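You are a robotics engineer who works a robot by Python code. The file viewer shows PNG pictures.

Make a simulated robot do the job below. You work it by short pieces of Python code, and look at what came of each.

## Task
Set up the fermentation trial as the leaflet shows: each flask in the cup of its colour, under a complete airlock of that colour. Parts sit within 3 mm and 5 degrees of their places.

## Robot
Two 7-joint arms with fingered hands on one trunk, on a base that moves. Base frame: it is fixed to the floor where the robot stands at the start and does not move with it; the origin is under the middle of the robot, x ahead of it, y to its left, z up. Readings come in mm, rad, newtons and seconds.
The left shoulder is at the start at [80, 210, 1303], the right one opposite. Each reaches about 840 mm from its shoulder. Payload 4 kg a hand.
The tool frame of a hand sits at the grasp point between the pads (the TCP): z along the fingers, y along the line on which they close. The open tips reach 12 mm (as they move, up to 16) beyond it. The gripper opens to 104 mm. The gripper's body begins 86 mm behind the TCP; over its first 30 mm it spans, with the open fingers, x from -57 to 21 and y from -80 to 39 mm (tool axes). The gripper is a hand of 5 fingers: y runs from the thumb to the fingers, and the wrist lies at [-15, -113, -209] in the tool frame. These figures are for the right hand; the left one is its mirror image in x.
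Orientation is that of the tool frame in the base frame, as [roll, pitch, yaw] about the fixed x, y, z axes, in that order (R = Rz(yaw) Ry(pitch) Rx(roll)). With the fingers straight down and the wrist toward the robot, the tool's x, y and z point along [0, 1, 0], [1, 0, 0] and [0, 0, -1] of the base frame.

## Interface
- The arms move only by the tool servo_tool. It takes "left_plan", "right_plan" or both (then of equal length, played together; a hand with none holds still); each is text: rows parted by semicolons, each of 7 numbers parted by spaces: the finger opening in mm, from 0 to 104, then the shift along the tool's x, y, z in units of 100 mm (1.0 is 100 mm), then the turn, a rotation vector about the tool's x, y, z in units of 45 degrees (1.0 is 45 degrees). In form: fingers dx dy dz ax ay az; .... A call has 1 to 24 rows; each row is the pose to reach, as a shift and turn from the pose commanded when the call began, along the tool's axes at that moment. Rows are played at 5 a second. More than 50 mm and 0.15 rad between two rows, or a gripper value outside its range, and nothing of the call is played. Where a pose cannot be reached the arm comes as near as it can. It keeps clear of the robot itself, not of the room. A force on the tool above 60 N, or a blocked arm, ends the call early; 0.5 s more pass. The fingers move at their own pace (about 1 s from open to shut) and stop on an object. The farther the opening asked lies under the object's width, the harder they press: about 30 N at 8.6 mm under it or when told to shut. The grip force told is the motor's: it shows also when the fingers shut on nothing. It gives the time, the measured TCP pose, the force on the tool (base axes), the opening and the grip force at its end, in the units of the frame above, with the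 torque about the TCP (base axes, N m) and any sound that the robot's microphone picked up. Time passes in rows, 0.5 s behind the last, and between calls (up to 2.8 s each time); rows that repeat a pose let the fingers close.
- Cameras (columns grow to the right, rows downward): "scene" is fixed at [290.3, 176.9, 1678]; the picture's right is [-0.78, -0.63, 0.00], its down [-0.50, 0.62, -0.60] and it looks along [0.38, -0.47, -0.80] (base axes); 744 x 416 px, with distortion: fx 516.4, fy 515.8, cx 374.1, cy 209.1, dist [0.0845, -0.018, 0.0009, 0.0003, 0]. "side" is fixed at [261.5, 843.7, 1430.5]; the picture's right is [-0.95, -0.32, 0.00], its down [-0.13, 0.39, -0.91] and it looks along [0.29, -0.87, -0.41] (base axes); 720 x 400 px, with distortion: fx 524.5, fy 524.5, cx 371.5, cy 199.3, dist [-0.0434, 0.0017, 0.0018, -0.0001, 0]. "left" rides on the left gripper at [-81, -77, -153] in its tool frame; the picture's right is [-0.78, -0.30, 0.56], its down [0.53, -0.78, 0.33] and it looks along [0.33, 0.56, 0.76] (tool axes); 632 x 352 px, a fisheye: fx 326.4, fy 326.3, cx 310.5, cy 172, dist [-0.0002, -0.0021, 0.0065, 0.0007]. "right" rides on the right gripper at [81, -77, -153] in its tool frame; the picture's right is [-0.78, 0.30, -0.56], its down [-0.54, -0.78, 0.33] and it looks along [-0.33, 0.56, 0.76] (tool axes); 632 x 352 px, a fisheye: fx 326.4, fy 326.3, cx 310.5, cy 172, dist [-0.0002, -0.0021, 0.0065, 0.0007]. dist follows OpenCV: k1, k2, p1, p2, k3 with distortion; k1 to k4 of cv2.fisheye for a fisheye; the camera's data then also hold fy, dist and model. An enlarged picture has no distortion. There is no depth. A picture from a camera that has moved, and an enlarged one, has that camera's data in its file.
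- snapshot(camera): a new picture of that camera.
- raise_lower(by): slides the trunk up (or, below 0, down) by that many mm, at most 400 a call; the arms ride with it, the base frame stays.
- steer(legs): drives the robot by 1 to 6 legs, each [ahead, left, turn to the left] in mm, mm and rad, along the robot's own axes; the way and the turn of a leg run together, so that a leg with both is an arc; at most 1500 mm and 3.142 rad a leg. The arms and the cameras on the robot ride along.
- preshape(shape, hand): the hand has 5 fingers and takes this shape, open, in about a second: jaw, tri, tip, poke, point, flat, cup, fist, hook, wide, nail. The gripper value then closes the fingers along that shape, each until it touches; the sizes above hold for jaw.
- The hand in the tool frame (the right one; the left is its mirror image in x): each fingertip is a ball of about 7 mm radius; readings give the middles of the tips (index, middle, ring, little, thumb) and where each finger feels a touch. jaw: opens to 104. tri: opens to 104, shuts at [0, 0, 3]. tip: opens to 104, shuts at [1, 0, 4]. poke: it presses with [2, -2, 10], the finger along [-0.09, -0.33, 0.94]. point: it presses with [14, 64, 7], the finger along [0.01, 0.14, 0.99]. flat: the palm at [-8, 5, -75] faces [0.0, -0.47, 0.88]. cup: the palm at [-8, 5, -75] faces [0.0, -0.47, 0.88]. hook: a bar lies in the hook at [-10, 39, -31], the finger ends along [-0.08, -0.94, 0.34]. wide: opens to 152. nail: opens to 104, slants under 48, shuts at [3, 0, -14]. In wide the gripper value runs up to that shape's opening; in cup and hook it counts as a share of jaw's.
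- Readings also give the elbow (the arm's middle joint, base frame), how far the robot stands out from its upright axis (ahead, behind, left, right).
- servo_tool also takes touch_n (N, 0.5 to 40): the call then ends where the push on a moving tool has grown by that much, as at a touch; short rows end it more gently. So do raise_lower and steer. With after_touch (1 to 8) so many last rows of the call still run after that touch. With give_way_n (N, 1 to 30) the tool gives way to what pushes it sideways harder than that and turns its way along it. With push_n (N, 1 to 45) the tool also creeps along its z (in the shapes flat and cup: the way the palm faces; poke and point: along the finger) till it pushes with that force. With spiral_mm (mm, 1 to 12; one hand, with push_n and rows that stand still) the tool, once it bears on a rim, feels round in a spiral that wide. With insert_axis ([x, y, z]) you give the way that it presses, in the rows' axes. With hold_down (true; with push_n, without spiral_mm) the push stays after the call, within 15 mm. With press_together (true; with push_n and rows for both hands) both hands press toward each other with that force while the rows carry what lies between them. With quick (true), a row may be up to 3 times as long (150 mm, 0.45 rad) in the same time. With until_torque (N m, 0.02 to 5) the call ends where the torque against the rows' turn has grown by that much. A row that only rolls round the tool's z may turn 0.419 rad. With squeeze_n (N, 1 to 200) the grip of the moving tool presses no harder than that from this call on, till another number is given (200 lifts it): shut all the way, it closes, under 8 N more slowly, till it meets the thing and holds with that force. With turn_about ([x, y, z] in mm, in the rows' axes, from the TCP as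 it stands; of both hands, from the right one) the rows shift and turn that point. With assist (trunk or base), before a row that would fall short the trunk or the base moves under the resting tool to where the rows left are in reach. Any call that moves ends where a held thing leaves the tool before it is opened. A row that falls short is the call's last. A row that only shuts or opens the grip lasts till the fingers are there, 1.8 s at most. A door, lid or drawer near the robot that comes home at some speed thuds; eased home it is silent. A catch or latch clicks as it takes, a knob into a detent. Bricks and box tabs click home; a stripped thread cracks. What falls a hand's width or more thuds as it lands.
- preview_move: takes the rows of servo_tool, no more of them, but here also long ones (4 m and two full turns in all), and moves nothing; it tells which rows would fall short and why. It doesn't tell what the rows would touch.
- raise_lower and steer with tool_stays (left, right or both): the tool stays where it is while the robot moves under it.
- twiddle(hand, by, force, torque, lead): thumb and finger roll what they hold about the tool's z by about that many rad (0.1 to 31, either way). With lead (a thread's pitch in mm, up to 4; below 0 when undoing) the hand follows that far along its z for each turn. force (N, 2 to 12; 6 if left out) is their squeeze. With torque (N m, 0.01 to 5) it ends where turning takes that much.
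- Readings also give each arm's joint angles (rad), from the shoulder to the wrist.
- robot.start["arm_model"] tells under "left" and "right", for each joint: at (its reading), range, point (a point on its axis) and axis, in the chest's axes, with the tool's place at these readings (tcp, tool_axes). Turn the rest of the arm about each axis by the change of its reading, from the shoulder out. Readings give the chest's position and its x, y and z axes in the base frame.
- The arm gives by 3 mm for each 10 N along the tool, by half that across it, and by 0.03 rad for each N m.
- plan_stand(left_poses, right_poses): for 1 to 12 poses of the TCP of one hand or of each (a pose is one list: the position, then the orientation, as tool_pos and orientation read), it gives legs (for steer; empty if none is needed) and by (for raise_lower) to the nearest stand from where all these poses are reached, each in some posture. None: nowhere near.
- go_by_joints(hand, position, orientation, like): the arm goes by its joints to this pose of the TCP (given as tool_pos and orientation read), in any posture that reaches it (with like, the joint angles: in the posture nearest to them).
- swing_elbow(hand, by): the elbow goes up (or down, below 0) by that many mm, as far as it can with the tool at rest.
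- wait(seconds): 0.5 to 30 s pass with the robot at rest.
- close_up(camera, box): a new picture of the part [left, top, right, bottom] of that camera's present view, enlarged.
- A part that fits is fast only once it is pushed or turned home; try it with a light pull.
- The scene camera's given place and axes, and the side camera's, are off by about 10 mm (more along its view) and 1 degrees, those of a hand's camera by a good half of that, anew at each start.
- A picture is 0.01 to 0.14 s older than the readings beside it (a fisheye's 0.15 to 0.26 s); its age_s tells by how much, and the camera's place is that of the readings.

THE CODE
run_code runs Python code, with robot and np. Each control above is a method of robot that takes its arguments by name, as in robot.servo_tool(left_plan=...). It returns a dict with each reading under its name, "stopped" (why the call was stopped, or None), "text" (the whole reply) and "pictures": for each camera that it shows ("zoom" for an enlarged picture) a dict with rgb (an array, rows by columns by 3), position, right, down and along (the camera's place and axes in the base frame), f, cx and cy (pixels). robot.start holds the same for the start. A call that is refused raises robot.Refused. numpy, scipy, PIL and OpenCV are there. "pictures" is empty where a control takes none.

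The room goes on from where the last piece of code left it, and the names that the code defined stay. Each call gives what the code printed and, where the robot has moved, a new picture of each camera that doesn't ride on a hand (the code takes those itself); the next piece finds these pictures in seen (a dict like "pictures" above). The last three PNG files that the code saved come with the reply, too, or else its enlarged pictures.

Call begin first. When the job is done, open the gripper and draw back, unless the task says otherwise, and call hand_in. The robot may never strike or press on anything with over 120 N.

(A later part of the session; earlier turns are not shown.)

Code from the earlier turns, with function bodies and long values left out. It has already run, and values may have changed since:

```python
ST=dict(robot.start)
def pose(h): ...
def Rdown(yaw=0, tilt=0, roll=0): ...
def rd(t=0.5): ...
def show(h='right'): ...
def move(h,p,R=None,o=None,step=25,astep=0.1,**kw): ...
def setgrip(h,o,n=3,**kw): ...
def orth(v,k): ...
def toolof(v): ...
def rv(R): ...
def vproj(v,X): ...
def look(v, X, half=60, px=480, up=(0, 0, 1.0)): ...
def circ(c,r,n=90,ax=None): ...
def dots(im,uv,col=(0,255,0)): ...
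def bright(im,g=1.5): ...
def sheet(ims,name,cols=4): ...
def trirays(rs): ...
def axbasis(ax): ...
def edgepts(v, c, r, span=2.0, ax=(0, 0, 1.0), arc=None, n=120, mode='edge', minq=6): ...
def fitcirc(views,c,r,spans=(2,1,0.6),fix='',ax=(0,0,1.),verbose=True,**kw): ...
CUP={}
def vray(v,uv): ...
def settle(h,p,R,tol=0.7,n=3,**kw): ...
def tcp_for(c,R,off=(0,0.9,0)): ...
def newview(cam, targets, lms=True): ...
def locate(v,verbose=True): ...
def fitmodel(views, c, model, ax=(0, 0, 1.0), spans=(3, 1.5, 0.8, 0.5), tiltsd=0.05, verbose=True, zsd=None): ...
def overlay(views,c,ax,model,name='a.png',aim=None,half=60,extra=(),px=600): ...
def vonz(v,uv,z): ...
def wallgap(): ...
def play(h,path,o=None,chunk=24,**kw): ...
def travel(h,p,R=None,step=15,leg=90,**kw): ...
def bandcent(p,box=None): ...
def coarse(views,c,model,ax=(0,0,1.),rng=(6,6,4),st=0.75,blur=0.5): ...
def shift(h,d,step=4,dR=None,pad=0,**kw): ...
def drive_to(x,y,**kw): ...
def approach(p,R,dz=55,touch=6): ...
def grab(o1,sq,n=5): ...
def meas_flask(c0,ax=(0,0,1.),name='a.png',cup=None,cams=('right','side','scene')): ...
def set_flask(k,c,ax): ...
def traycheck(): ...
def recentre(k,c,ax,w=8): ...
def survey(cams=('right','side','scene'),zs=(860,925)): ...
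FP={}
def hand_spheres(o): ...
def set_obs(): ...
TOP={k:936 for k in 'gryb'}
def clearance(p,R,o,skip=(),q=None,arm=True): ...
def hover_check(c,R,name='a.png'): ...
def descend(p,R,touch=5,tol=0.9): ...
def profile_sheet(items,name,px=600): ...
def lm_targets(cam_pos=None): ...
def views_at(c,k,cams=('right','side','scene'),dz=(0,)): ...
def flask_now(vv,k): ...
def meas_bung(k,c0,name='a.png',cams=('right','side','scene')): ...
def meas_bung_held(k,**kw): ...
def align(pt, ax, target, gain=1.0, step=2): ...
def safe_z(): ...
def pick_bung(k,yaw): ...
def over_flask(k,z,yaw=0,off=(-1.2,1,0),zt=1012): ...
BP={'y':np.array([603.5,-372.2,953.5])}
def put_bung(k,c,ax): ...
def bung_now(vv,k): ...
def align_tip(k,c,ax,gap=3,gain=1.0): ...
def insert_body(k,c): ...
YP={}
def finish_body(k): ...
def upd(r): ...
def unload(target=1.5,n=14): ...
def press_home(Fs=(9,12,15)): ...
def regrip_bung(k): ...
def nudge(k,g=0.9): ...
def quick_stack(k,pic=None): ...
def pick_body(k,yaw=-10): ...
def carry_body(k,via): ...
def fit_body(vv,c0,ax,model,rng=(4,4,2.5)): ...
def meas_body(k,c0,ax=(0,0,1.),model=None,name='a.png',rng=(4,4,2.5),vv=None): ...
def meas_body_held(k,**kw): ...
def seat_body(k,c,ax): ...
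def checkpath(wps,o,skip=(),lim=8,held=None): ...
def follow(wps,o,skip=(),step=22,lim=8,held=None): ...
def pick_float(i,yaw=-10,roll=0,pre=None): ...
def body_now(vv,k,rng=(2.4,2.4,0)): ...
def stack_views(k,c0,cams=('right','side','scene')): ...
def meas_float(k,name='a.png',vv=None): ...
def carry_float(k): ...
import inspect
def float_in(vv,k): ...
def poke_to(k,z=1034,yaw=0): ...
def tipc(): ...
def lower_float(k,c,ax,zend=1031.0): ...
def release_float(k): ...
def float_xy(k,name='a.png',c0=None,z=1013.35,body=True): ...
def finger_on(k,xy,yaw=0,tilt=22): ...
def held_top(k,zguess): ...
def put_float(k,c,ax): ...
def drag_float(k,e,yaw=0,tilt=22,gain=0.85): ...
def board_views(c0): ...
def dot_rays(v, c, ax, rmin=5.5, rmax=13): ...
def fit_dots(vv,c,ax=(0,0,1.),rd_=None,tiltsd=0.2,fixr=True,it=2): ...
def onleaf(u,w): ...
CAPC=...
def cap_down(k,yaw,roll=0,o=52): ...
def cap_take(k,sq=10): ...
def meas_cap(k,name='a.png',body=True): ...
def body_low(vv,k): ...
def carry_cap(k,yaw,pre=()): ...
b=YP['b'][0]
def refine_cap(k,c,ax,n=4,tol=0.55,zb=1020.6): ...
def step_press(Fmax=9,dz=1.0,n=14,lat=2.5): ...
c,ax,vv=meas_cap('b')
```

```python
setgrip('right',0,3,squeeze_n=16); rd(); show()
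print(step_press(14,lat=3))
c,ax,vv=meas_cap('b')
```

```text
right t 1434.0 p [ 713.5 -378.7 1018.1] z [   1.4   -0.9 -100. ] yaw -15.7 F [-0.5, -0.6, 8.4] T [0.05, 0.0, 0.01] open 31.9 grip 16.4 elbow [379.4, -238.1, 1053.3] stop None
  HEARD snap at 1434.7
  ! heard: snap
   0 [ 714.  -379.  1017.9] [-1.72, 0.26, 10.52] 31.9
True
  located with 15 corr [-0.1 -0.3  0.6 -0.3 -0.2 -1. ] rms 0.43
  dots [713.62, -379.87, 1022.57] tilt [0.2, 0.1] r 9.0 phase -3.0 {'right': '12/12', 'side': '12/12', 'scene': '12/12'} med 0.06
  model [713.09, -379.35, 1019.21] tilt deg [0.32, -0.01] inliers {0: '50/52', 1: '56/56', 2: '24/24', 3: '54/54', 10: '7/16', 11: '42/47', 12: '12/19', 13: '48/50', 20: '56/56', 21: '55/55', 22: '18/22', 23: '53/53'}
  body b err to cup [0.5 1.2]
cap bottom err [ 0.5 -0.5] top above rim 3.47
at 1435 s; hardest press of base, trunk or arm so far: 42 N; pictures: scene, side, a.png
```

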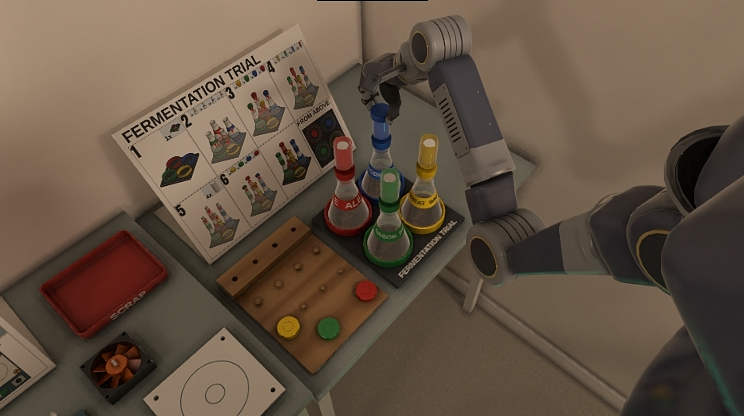

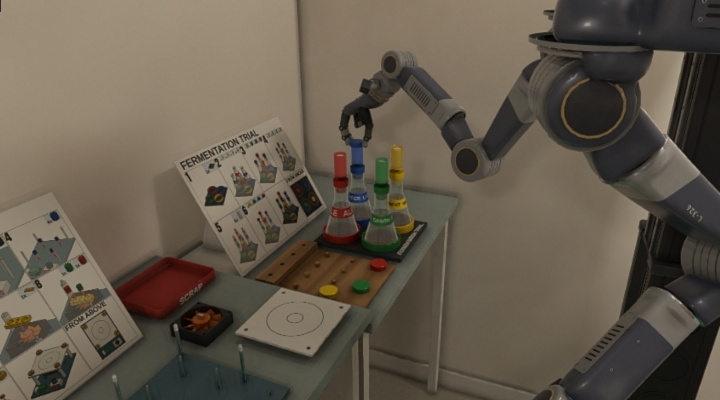

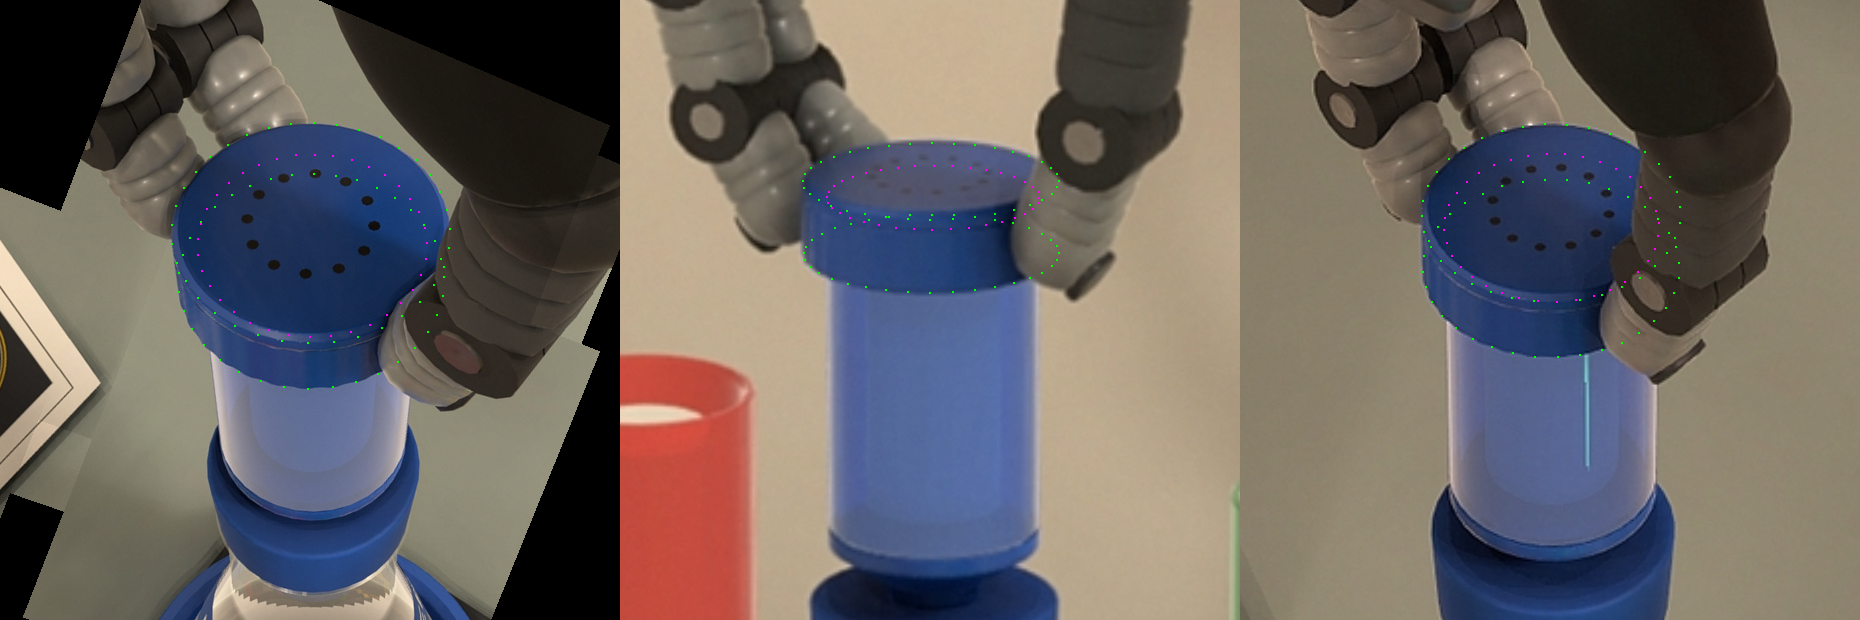

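```python
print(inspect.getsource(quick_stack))
print(unload(0.6)); show(); print(ST['right_mean force'])
setgrip('right',0,2,squeeze_n=10)
c,ax,vv=meas_cap('b'); print(ST['right_mean force'])
print(quick_stack('b'))
```

```text
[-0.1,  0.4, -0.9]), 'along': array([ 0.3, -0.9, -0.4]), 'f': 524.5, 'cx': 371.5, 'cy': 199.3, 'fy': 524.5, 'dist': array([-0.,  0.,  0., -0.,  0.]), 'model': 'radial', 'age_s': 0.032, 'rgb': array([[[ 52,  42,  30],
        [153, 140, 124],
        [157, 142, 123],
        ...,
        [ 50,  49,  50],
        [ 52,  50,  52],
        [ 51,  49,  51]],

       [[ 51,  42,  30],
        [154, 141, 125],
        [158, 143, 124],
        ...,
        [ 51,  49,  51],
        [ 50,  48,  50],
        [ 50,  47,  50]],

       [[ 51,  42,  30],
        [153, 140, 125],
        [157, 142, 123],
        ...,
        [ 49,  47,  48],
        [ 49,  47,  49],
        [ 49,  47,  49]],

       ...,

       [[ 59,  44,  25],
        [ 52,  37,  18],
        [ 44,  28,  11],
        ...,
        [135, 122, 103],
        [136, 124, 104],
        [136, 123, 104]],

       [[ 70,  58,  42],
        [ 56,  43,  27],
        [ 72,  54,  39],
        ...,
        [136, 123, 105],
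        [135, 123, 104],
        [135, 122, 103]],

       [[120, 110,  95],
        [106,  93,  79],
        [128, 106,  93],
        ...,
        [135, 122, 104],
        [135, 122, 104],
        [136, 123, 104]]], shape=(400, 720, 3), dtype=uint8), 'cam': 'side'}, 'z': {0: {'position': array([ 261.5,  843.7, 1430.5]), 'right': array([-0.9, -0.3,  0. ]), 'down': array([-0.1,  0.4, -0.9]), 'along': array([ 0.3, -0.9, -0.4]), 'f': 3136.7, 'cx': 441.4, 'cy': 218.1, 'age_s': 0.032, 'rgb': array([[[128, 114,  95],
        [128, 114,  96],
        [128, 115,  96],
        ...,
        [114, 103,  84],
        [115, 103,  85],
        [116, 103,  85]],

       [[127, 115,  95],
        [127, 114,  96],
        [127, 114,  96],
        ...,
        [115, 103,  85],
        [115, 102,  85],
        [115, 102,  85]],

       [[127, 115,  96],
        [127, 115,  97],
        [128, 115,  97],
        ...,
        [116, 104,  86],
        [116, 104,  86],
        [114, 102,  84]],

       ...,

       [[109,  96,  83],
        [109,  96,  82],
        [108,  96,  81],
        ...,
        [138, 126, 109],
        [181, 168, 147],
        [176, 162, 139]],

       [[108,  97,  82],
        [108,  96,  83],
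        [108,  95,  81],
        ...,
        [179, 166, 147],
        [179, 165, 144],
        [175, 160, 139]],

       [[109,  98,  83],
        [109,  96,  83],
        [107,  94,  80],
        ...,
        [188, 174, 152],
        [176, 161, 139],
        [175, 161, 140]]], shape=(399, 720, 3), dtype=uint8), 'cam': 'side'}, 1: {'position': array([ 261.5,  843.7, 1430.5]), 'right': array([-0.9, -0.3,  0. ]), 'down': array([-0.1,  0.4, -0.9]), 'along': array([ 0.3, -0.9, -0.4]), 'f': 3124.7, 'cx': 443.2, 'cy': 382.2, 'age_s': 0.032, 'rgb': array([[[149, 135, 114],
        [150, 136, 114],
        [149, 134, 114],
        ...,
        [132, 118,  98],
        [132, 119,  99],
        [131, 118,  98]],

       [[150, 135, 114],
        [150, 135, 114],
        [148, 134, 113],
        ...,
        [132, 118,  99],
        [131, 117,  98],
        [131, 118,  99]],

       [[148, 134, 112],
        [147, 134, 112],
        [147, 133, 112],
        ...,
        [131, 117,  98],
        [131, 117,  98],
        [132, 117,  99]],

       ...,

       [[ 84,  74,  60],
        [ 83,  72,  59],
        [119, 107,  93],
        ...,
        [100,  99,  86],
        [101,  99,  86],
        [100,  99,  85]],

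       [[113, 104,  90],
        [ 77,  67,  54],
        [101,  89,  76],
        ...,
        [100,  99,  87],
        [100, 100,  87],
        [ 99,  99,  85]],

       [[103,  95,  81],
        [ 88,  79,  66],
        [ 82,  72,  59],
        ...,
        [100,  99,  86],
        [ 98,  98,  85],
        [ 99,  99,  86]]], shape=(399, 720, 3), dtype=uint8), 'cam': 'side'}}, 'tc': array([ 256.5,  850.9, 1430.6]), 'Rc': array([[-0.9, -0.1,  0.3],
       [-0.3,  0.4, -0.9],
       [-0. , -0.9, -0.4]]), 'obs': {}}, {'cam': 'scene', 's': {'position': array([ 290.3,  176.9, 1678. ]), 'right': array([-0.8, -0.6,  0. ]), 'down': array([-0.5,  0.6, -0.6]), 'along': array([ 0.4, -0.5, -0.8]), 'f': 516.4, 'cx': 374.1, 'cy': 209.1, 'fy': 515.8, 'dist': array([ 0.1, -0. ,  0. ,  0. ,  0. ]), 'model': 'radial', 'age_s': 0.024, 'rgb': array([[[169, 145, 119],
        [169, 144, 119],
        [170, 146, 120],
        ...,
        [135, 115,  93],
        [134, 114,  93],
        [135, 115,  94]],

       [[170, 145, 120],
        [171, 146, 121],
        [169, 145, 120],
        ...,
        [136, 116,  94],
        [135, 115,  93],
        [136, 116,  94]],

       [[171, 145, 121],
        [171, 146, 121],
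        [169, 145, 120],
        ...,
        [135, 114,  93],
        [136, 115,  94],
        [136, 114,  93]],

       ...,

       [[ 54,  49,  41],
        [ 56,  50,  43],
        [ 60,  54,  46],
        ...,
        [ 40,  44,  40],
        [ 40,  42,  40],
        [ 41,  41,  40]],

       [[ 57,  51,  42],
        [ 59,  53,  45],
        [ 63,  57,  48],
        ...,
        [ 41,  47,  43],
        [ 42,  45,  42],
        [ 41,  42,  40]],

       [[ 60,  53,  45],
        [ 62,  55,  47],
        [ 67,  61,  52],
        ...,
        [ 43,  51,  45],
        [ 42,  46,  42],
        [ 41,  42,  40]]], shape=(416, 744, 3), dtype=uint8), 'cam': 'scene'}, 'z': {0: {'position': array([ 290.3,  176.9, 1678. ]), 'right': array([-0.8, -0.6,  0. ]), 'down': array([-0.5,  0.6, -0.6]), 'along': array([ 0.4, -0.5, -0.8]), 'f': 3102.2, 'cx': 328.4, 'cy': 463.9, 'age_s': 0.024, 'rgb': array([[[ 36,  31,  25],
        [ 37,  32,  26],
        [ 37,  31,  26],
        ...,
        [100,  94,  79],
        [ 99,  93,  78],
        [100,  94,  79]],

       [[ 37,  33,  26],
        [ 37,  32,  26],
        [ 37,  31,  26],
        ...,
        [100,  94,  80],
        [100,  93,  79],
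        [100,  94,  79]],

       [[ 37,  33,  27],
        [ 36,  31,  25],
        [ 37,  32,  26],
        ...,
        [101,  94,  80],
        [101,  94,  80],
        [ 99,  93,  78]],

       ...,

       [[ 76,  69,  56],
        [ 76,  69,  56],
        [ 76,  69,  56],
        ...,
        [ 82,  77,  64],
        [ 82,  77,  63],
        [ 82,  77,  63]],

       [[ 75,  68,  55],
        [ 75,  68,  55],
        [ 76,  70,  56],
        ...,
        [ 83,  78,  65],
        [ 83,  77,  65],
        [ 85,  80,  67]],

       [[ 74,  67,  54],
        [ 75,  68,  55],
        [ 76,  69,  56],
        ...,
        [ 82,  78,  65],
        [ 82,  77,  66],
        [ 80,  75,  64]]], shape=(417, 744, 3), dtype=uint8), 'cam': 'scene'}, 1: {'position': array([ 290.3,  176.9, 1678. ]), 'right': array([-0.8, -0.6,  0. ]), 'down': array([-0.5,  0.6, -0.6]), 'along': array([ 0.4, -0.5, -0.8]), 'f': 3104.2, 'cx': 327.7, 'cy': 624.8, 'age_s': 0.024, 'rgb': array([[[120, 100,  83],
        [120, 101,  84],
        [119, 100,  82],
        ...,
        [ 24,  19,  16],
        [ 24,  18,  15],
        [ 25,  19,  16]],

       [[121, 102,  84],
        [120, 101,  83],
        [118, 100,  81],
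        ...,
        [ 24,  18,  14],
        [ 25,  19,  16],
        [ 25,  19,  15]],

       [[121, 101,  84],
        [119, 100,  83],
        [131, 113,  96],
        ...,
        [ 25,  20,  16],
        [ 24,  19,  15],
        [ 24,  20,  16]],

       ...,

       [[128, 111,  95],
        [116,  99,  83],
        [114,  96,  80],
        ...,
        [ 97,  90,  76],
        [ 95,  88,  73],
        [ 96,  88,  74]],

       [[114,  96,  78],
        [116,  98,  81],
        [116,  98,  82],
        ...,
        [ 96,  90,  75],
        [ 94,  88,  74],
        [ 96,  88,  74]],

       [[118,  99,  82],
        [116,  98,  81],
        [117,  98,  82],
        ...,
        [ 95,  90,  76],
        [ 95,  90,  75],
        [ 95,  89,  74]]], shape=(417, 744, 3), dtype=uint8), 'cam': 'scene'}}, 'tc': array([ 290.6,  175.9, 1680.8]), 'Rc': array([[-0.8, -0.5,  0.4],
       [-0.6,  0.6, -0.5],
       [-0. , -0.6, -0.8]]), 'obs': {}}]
at 1440 s; hardest press of base, trunk or arm so far: 42 N; pictures: scene, side, a.png
```

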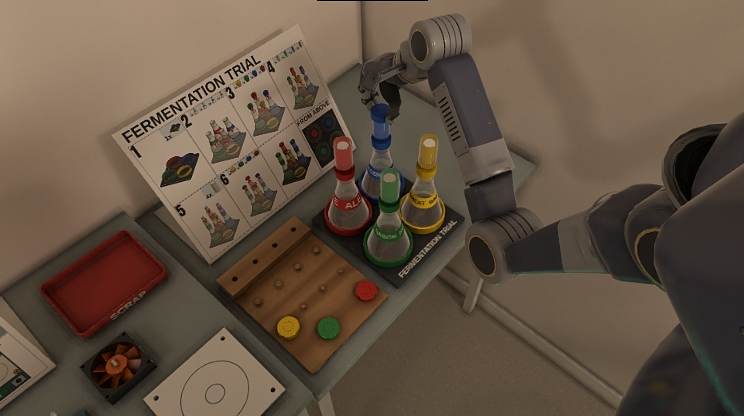

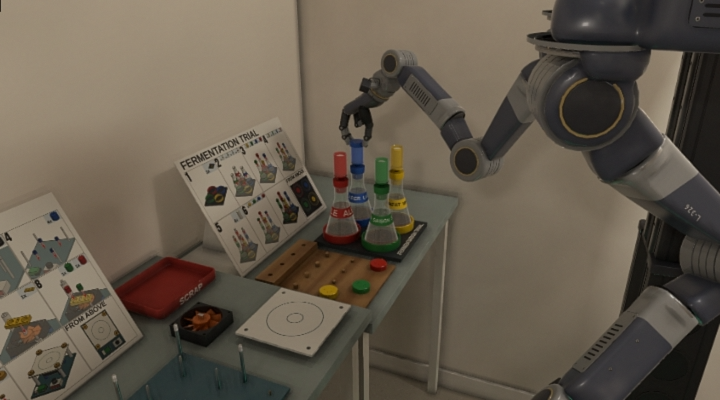

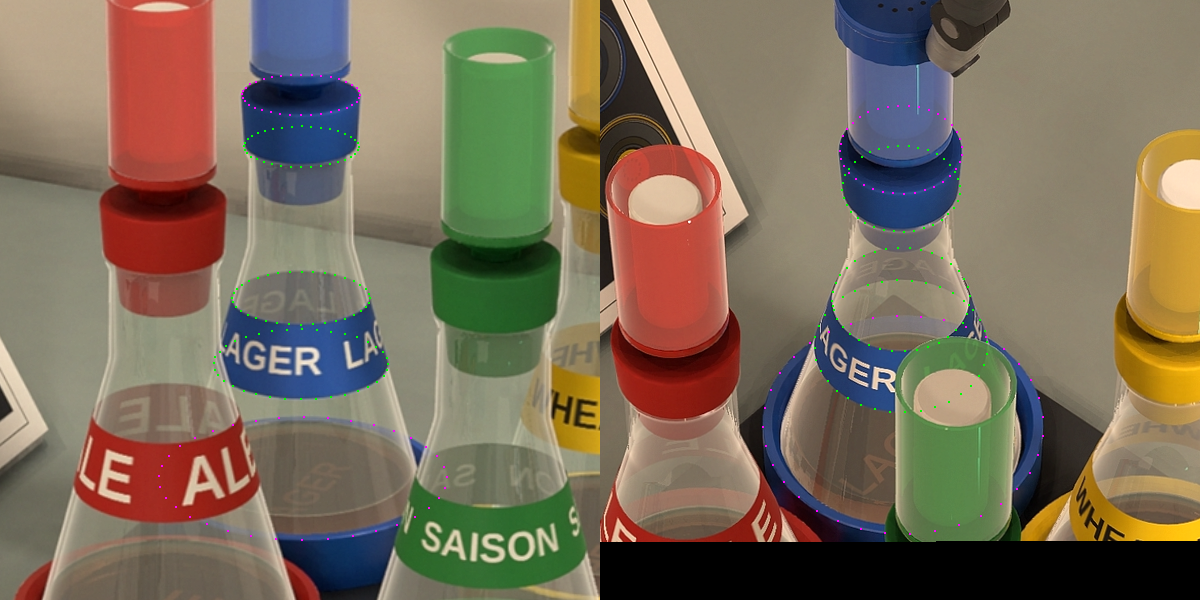

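```python
rd(); show(); print(ST['right_mean force'])
_=quick_stack('b')
c,ax,vv=meas_cap('b')
```

```text
right t 1441.0 p [ 712.4 -379.3 1020.8] z [   0.5   -0.6 -100. ] yaw -15.6 F [-0.3, -0.7, 1.5] T [-0.01, 0.0, -0.05] open 31.2 grip 9.5 elbow [383.2, -240.6, 1057.3] stop None
[-0.12, -0.66, 0.93]
   b flask z 795.73 bung z 953.92 flask err [0.2 1.2] bung err [0.1 1.3]
  located with 15 corr [ 0.5 -0.2 -0.2 -0.8 -0.1 -0.2] rms 0.39
  dots [712.76, -378.87, 1022.91] tilt [0.04, 0.28] r 9.0 phase -2.4 {'right': '12/12', 'side': '12/12', 'scene': '12/12'} med 0.12
  model [712.82, -379.09, 1019.34] tilt deg [0.08, 0.07] inliers {0: '50/51', 1: '56/56', 2: '22/24', 3: '54/54', 10: '33/37', 11: '30/33', 12: '14/18', 13: '34/34', 20: '56/56', 21: '55/56', 22: '19/22', 23: '51/51'}
  body b err to cup [0.2 1.4]
cap bottom err [-0.1  0.2] top above rim 3.81
at 1441 s; hardest press of base, trunk or arm so far: 42 N; pictures: scene, side, a.png
```

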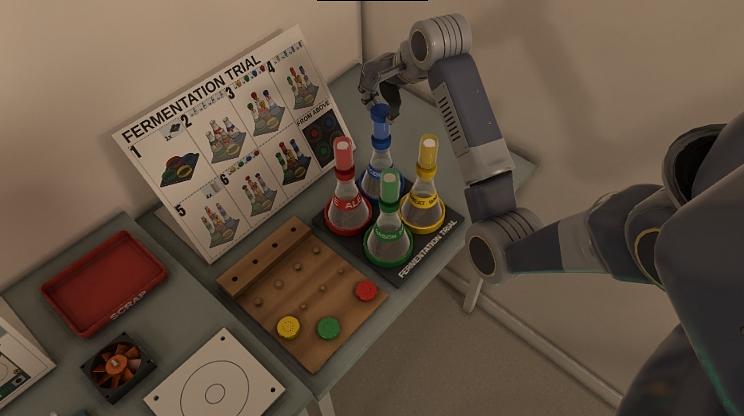

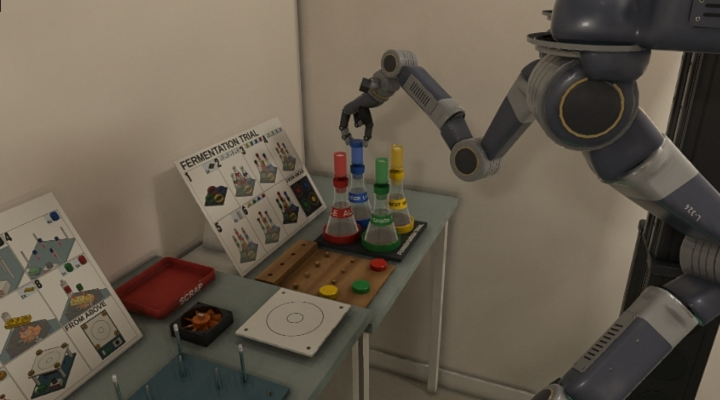

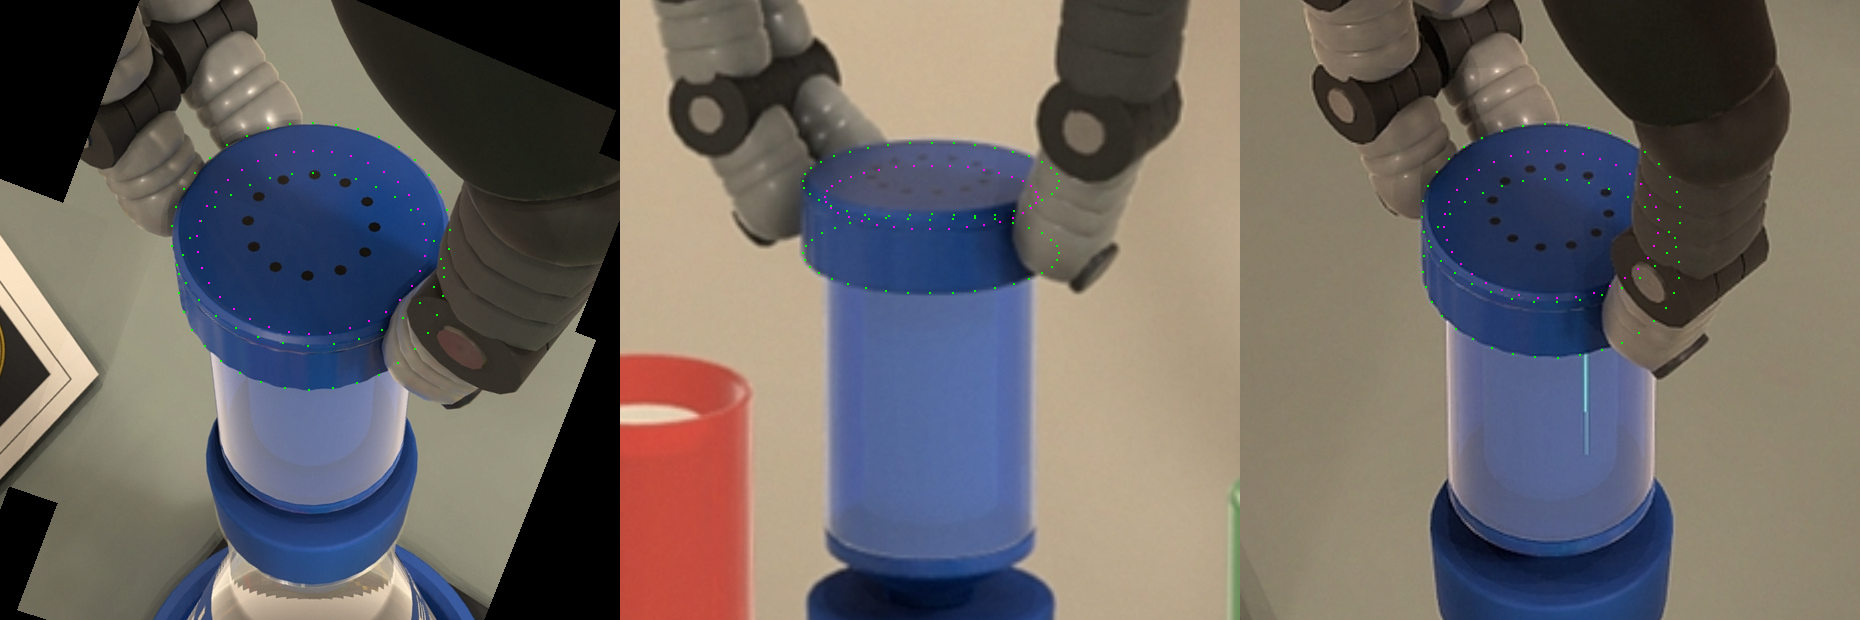

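```python
shift('right',[0,0,0.8],step=0.4); rd(); print(ST['right_mean force'])
shift('right',[-0.1,-1.7,0],step=0.25); rd(); print(ST['right_mean force'])
_=quick_stack('b')
setgrip('right',54,5); shift('right',[0,0,30],step=5); rd(); show()
TOP['b']=1023.5; set_obs()
def check_capped(k,name='a.png'):
    c0=np.r_[YP[k][0][:2],1022.8]; vv=stack_views(k,c0+[0,0,10]); c,ax=fit_dots(vv,c0); b=body_low(vv,k)
    print('  cap rel body',c-b,'rel cup',c[:2]-CUP[k][:2])
    overlay(vv,b-[0,0,5.9],np.array([0,0,1.]),[(-43.2,10.5)],name,aim=b-[0,0,28],half=45,px=620); return vv
vv=check_capped('b'); _=quick_stack('b')
```

```text
[0.02, 0.01, 0.45]
[0.21, 0.25, -0.15]
   b flask z 795.82 bung z 954.01 flask err [1.1 0.9] bung err [0.9 0.6]
right t 1449.0 p [ 713.8 -380.7 1050.5] z [   0.5   -0.7 -100. ] yaw -15.5 F [0.0, -0.7, 1.4] T [0.01, -0.01, 0.01] open 54.8 grip 0.1 elbow [396.9, -244.5, 1067.8] stop None
  located with 22 corr [-0.1 -0.5 -0.  -1.  -0.5  0.9] rms 0.39
  dots [713.79, -379.59, 1022.91] tilt [0.08, 0.18] r 9.0 phase -4.3 {'right': '12/12', 'side': '12/12', 'scene': '12/12'} med 0.11
  model [713.92, -379.83, 1019.14] tilt deg [0.05, -0.01] inliers {0: '49/51', 1: '56/56', 2: '24/24', 3: '50/50', 10: '7/18', 11: '39/44', 12: '17/20', 13: '50/51', 20: '56/56', 21: '54/55', 22: '18/22', 23: '54/54'}
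  body b err to cup [1.3 0.7]
  cap rel body [-0.1  0.2  3.8] rel cup [1.2 1. ]
   b flask z 795.72 bung z 953.95 flask err [1.3 0.7] bung err [1.1 0.8]
at 1449 s; hardest press of base, trunk or arm so far: 42 N; pictures: scene, side, a.png
```

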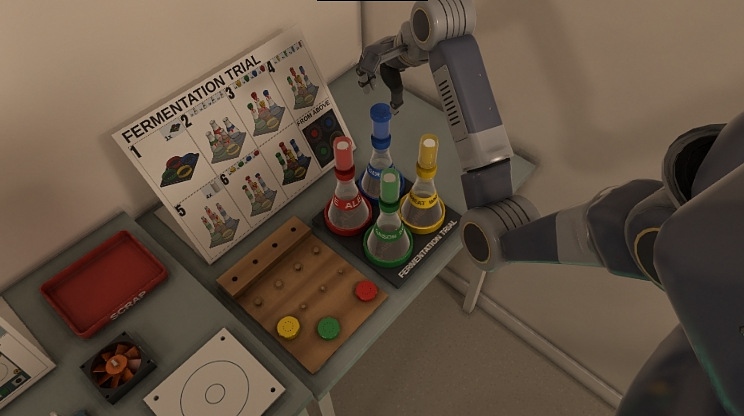

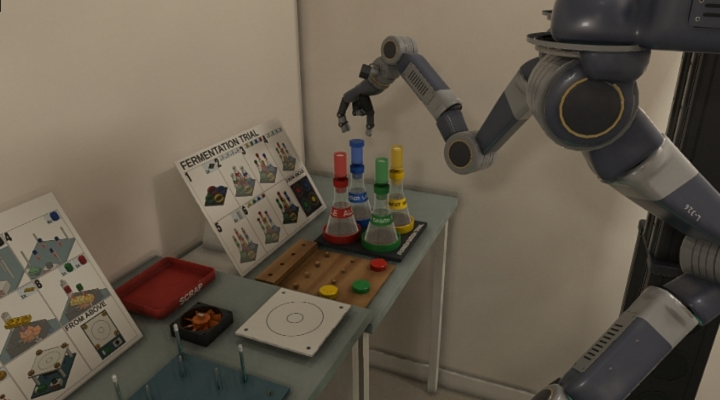

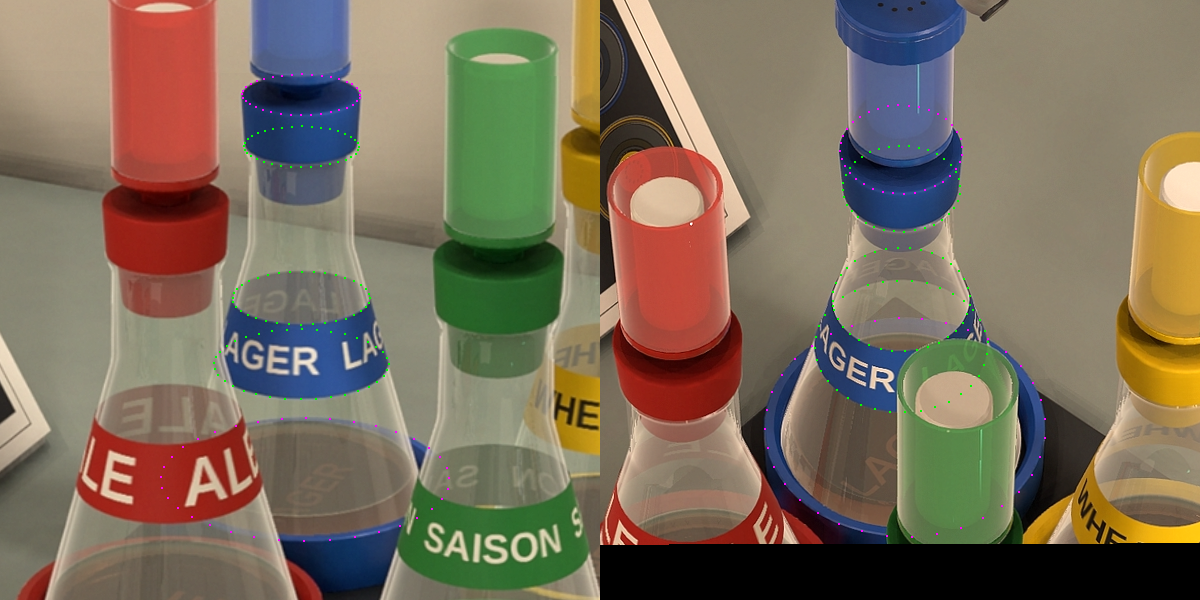

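```python
def stack_err(k):
    import io,contextlib
    with contextlib.redirect_stdout(io.StringIO()): quick_stack(k)
    return FP[k][0][:2]-CUP[k][:2], BP[k][0][:2]-CUP[k][:2], FP[k][0][2]
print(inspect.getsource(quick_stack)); print(stack_err('b'))
```

```text
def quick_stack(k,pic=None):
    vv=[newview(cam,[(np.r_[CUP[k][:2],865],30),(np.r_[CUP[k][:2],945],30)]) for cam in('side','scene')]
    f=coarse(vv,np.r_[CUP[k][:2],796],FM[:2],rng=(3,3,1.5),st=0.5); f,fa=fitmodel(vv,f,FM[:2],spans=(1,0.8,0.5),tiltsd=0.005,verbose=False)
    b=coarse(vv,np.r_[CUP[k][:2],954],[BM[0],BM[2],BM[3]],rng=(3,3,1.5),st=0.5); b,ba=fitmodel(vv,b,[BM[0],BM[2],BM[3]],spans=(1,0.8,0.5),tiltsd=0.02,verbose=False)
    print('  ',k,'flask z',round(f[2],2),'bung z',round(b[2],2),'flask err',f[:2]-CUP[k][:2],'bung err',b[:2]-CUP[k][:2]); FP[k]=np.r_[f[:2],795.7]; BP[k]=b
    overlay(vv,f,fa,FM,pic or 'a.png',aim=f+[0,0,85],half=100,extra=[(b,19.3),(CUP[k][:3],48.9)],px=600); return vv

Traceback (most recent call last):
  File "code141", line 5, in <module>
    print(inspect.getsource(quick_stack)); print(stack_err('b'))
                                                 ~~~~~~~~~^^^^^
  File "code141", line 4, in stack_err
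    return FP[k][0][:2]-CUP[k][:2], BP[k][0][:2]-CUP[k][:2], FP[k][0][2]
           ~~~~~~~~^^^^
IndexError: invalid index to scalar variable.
at 1449 s; hardest press of base, trunk or arm so far: 42 N; pictures: a.png
```

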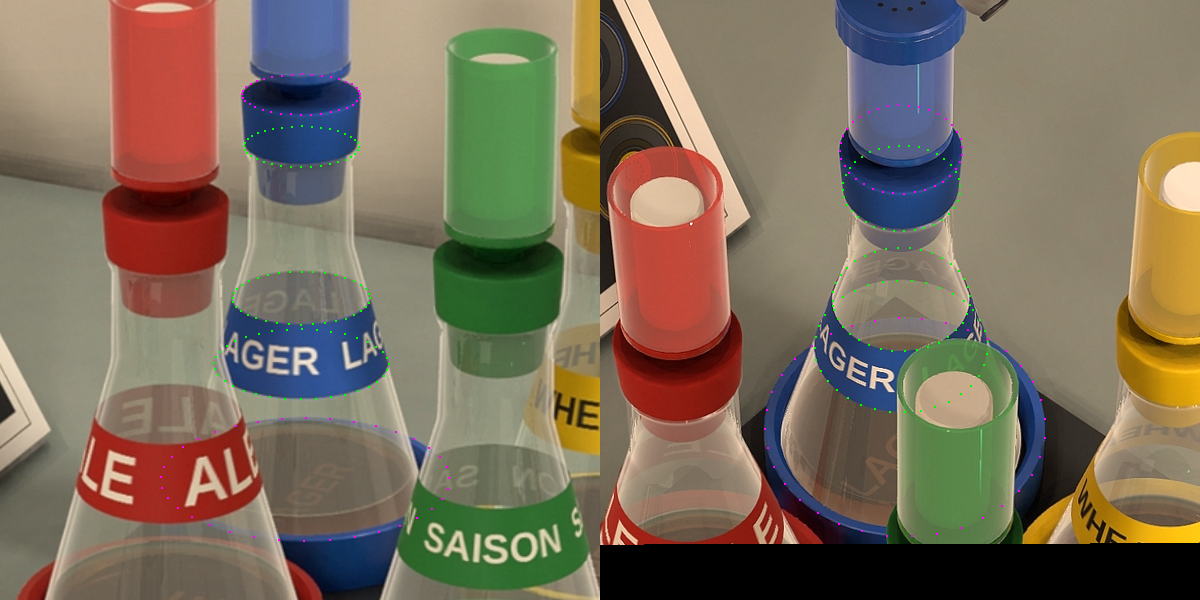

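```python
def stack_err(k):
    quick_stack(k,'b.png'); return (FP[k][:2]+BP[k][:2])/2-CUP[k][:2]
def centre_stack(k,tol=0.6,n=5):
    for i in range(n):
        e=stack_err(k); f=rd()['right_mean force']; print('   F',f)
        if np.linalg.norm(e)<tol: return e
        shift('right',[-e[0]*0.7,-e[1]*0.7,float(np.clip(0.5*(f[2]-0.2),-0.5,0.6))],step=0.25)
    return stack_err(k)
def regrip_cap(k):
    R=pose('right')[1]; p=np.r_[YP[k][0][:2],1022.9]-R@np.array([0,0.9,-1.5])
    move('right',p+[0,0,12],R,step=4); rd(); e=p-pose('right')[0]
    shift('right',[e[0]*0.6,e[1]*0.6,e[2]],step=2,touch_n=2); rd(); show()
    grab(46,8,n=7); rd(); print(ST['right_mean force'])
regrip_cap('b'); e=centre_stack('b')
setgrip('right',54,5); shift('right',[0,0,30],step=5); rd()
vv=check_capped('b'); e=stack_err('b')
```

```text
right t 1453.7 p [ 712.8 -381.2 1022. ] z [   0.5   -0.7 -100. ] yaw -15.5 F [-0.3, 0.4, 0.5] T [0.02, 0.01, 0.0] open 54.8 grip 0.1 elbow [381.6, -238.7, 1057.6] stop None
grab open 32.1 grip 7.9 touch [[5.7, 19.0, 3.9], [-6.3, 17.8, 4.1], None, None, [-0.6, -18.3, 2.5]] tips [[9.6, 22.8, 4.2], [-8.6, 23.2, 4.1], [-0.5, -24.8, 3.3]] F [1.0, 0.7, 0.3]
[0.36, -0.2, 0.13]
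   b flask z 795.72 bung z 953.94 flask err [1.2 0.8] bung err [1.1 0.8]
   F [0.42, 0.21, -0.28]
   b flask z 795.85 bung z 954.06 flask err [0.9 0.8] bung err [0.7 0.2]
   F [-0.21, 0.79, 2.28]
   b flask z 795.95 bung z 954.19 flask err [0.7 0.8] bung err [ 0.5 -0.3]
   F [-0.05, 0.58, 0.55]
   b flask z 795.98 bung z 954.17 flask err [1.3 0.4] bung err [ 0.6 -0.6]
   F [0.55, 0.22, 0.09]
   b flask z 796.05 bung z 954.24 flask err [1.  0.5] bung err [-0.1 -0.5]
   F [0.22, -0.19, -0.51]
  located with 22 corr [-0.2 -0.6 -0.1 -0.7 -0.5  1.1] rms 0.41
  dots [713.51, -379.86, 1022.88] tilt [-0.08, 0.14] r 9.0 phase -3.8 {'right': '12/12', 'side': '12/12', 'scene': '12/12'} med 0.07
  model [713.7, -380.09, 1019.12] tilt deg [0.1, -0.01] inliers {0: '48/51', 1: '56/56', 2: '22/22', 3: '51/52', 10: '18/28', 11: '40/44', 12: '14/20', 13: '42/42', 20: '56/56', 21: '55/55', 22: '18/22', 23: '53/53'}
  body b err to cup [1.1 0.4]
  cap rel body [-0.2  0.2  3.8] rel cup [0.9 0.7]
   b flask z 795.74 bung z 953.92 flask err [0.9 0.5] bung err [0.9 0.5]
at 1470 s; hardest press of base, trunk or arm so far: 42 N; pictures: scene, side, a.png, b.png
```

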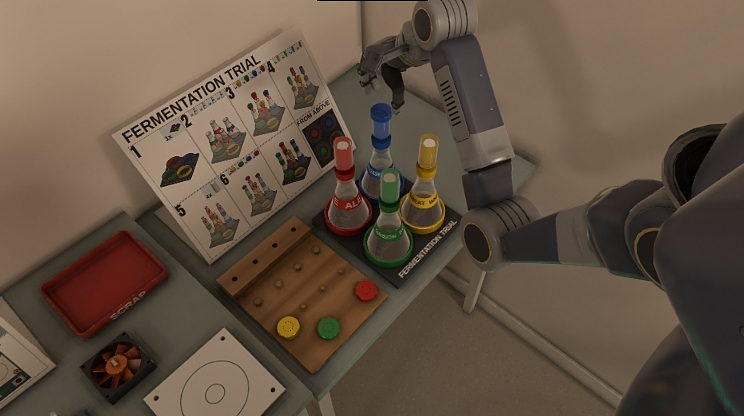

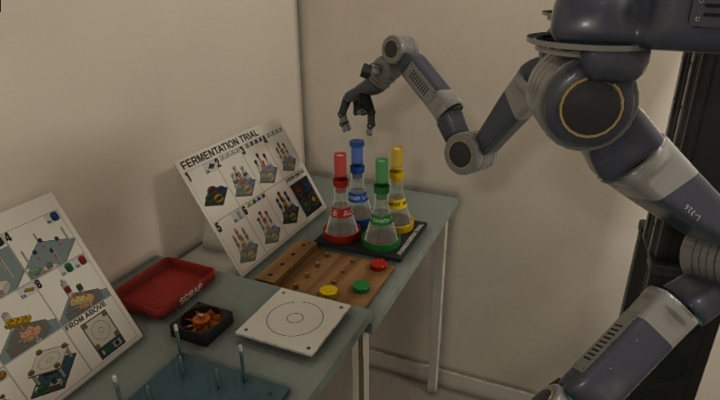

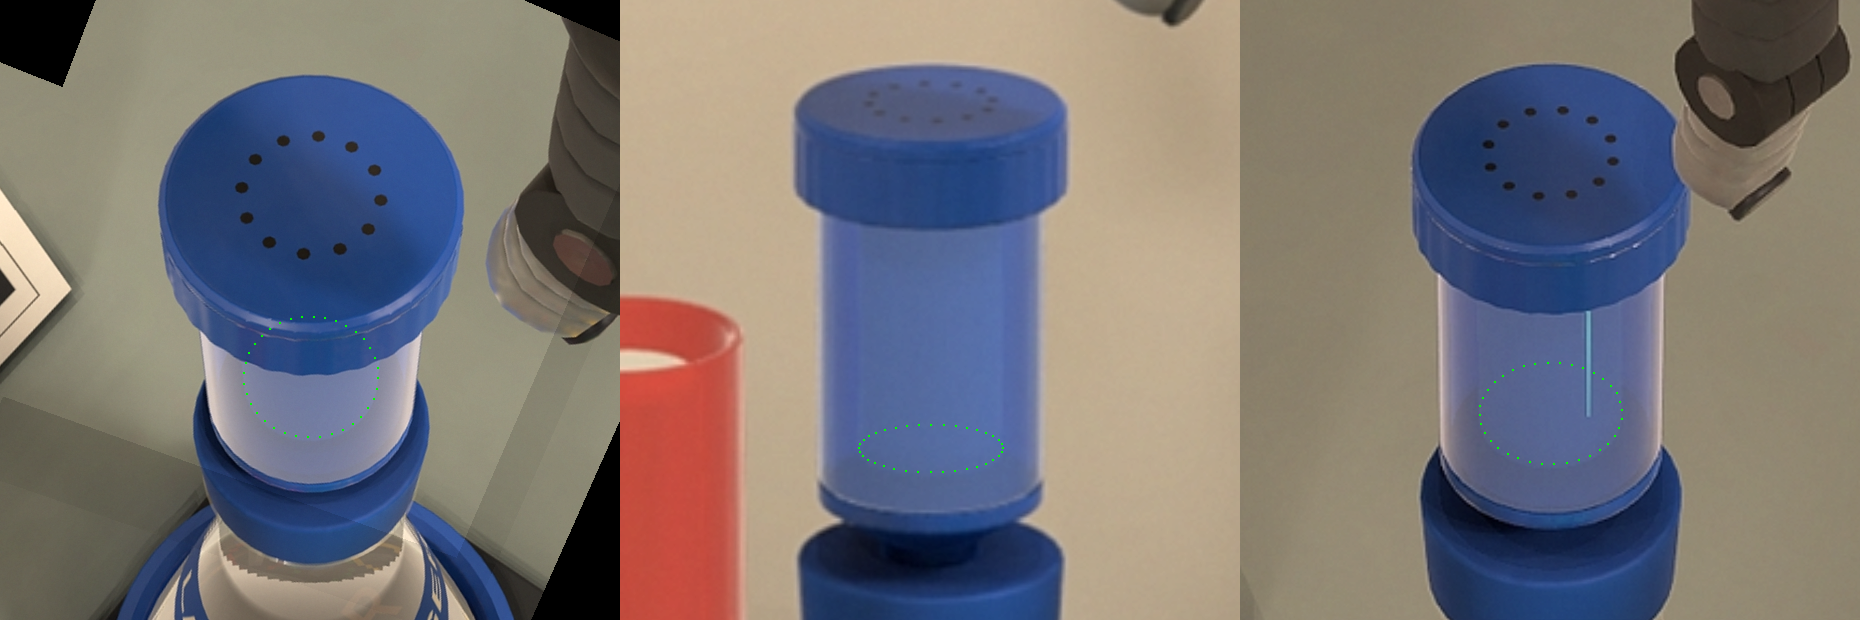

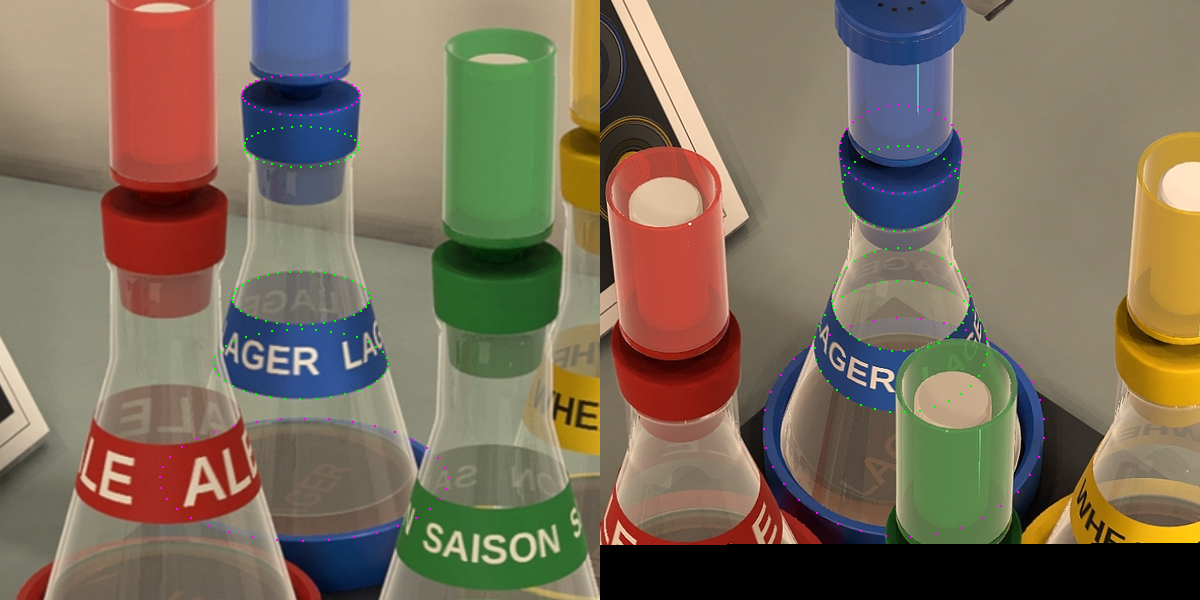

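```python
def go_cap(k,yaw,roll=0):
    p,R=pose('right'); c=CAPC[k]
    wps=[([p[0],p[1],1068],R),([670,-95,1068],Rdown(-10))]
    if k=='r': wps+=[([c[0],-110,930],Rdown(-20)),([c[0],-115,880],Rdown(yaw,0,roll))]
    else: wps+=[([c[0],c[1],880],Rdown(yaw,0,roll))]
    follow(wps,54)
    return cap_down(k,yaw,roll)
R,pg=go_cap('y',-22)
c,ax=cap_take('y')
```

```text
path clearance (34.7, 'Fb', 'hand12', [707.0, -357.0, 1068.0])
([(34.1, 'capg', 'hand25'), (95.3, 'capr', 'hand44'), (144.7, 'Fg', 'hand45')], 'ik 0 q [-0.44, 0.33, -0.17, 1.17, -0.52, -1.17, 1.12] elbow [290.0, -162.0, 1012.0]')
path clearance (22.6, 'capy', 'hand12', [650.0, -21.0, 831.0])
STOPPED stopped in row 16 (right hand): the force on the tool changed by as much as was asked; the commanded pose now lies on the row's line, as far along as the tool got
right t 1490.0 p [648.3 -19.9 800.4] z [  -0.6   -0.3 -100. ] yaw -22.0 F [-0.1, -0.5, 0.6] T [0.01, -0.05, -0.02] open 51.7 grip 0.0 elbow [288.3, -162.2, 1011.3] stop None
err [-1.2  1.3 -0.7] [[13.0, 35.9, 11.9], None, None, None, None] [[9.2, 33.2, 3.3], [-9.0, 33.1, 4.5], [-24.6, -6.9, -55.9], [-36.6, -8.5, -61.2], [0.3, -34.1, 3.5]]
grab open 33.0 grip 10.1 touch [[7.6, 19.0, 4.4], [-6.7, 17.5, 4.3], None, None, [-1.0, -18.6, 3.2]] tips [[9.3, 23.2, 4.0], [-8.1, 23.0, 3.5], [-0.1, -23.7, 3.1]] F [-0.1, 0.0, -0.6]
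right t 1498.1 p [649.  -20.6 854.1] z [  -0.5   -0.3 -100. ] yaw -22.0 F [0.3, 0.0, 0.6] T [0.02, -0.03, 0.0] open 32.4 grip 10.3 elbow [293.1, -159.9, 1013.2] stop None
  located with 37 corr [ 1.3 -1.1 -0.4 -0.8 -0.9  0.3] rms 0.22
  dots [651.11, -23.12, 854.48] tilt [0.82, -0.13] r 9.0 phase 13.1 {'right': '12/12', 'side': '12/12', 'scene': '0/1'} med 0.02
in tool [-1.5  2.9 -0.4] [-0.  0. -1.]
at 1498 s; hardest press of base, trunk or arm so far: 42 N; pictures: scene, side, a.png
```

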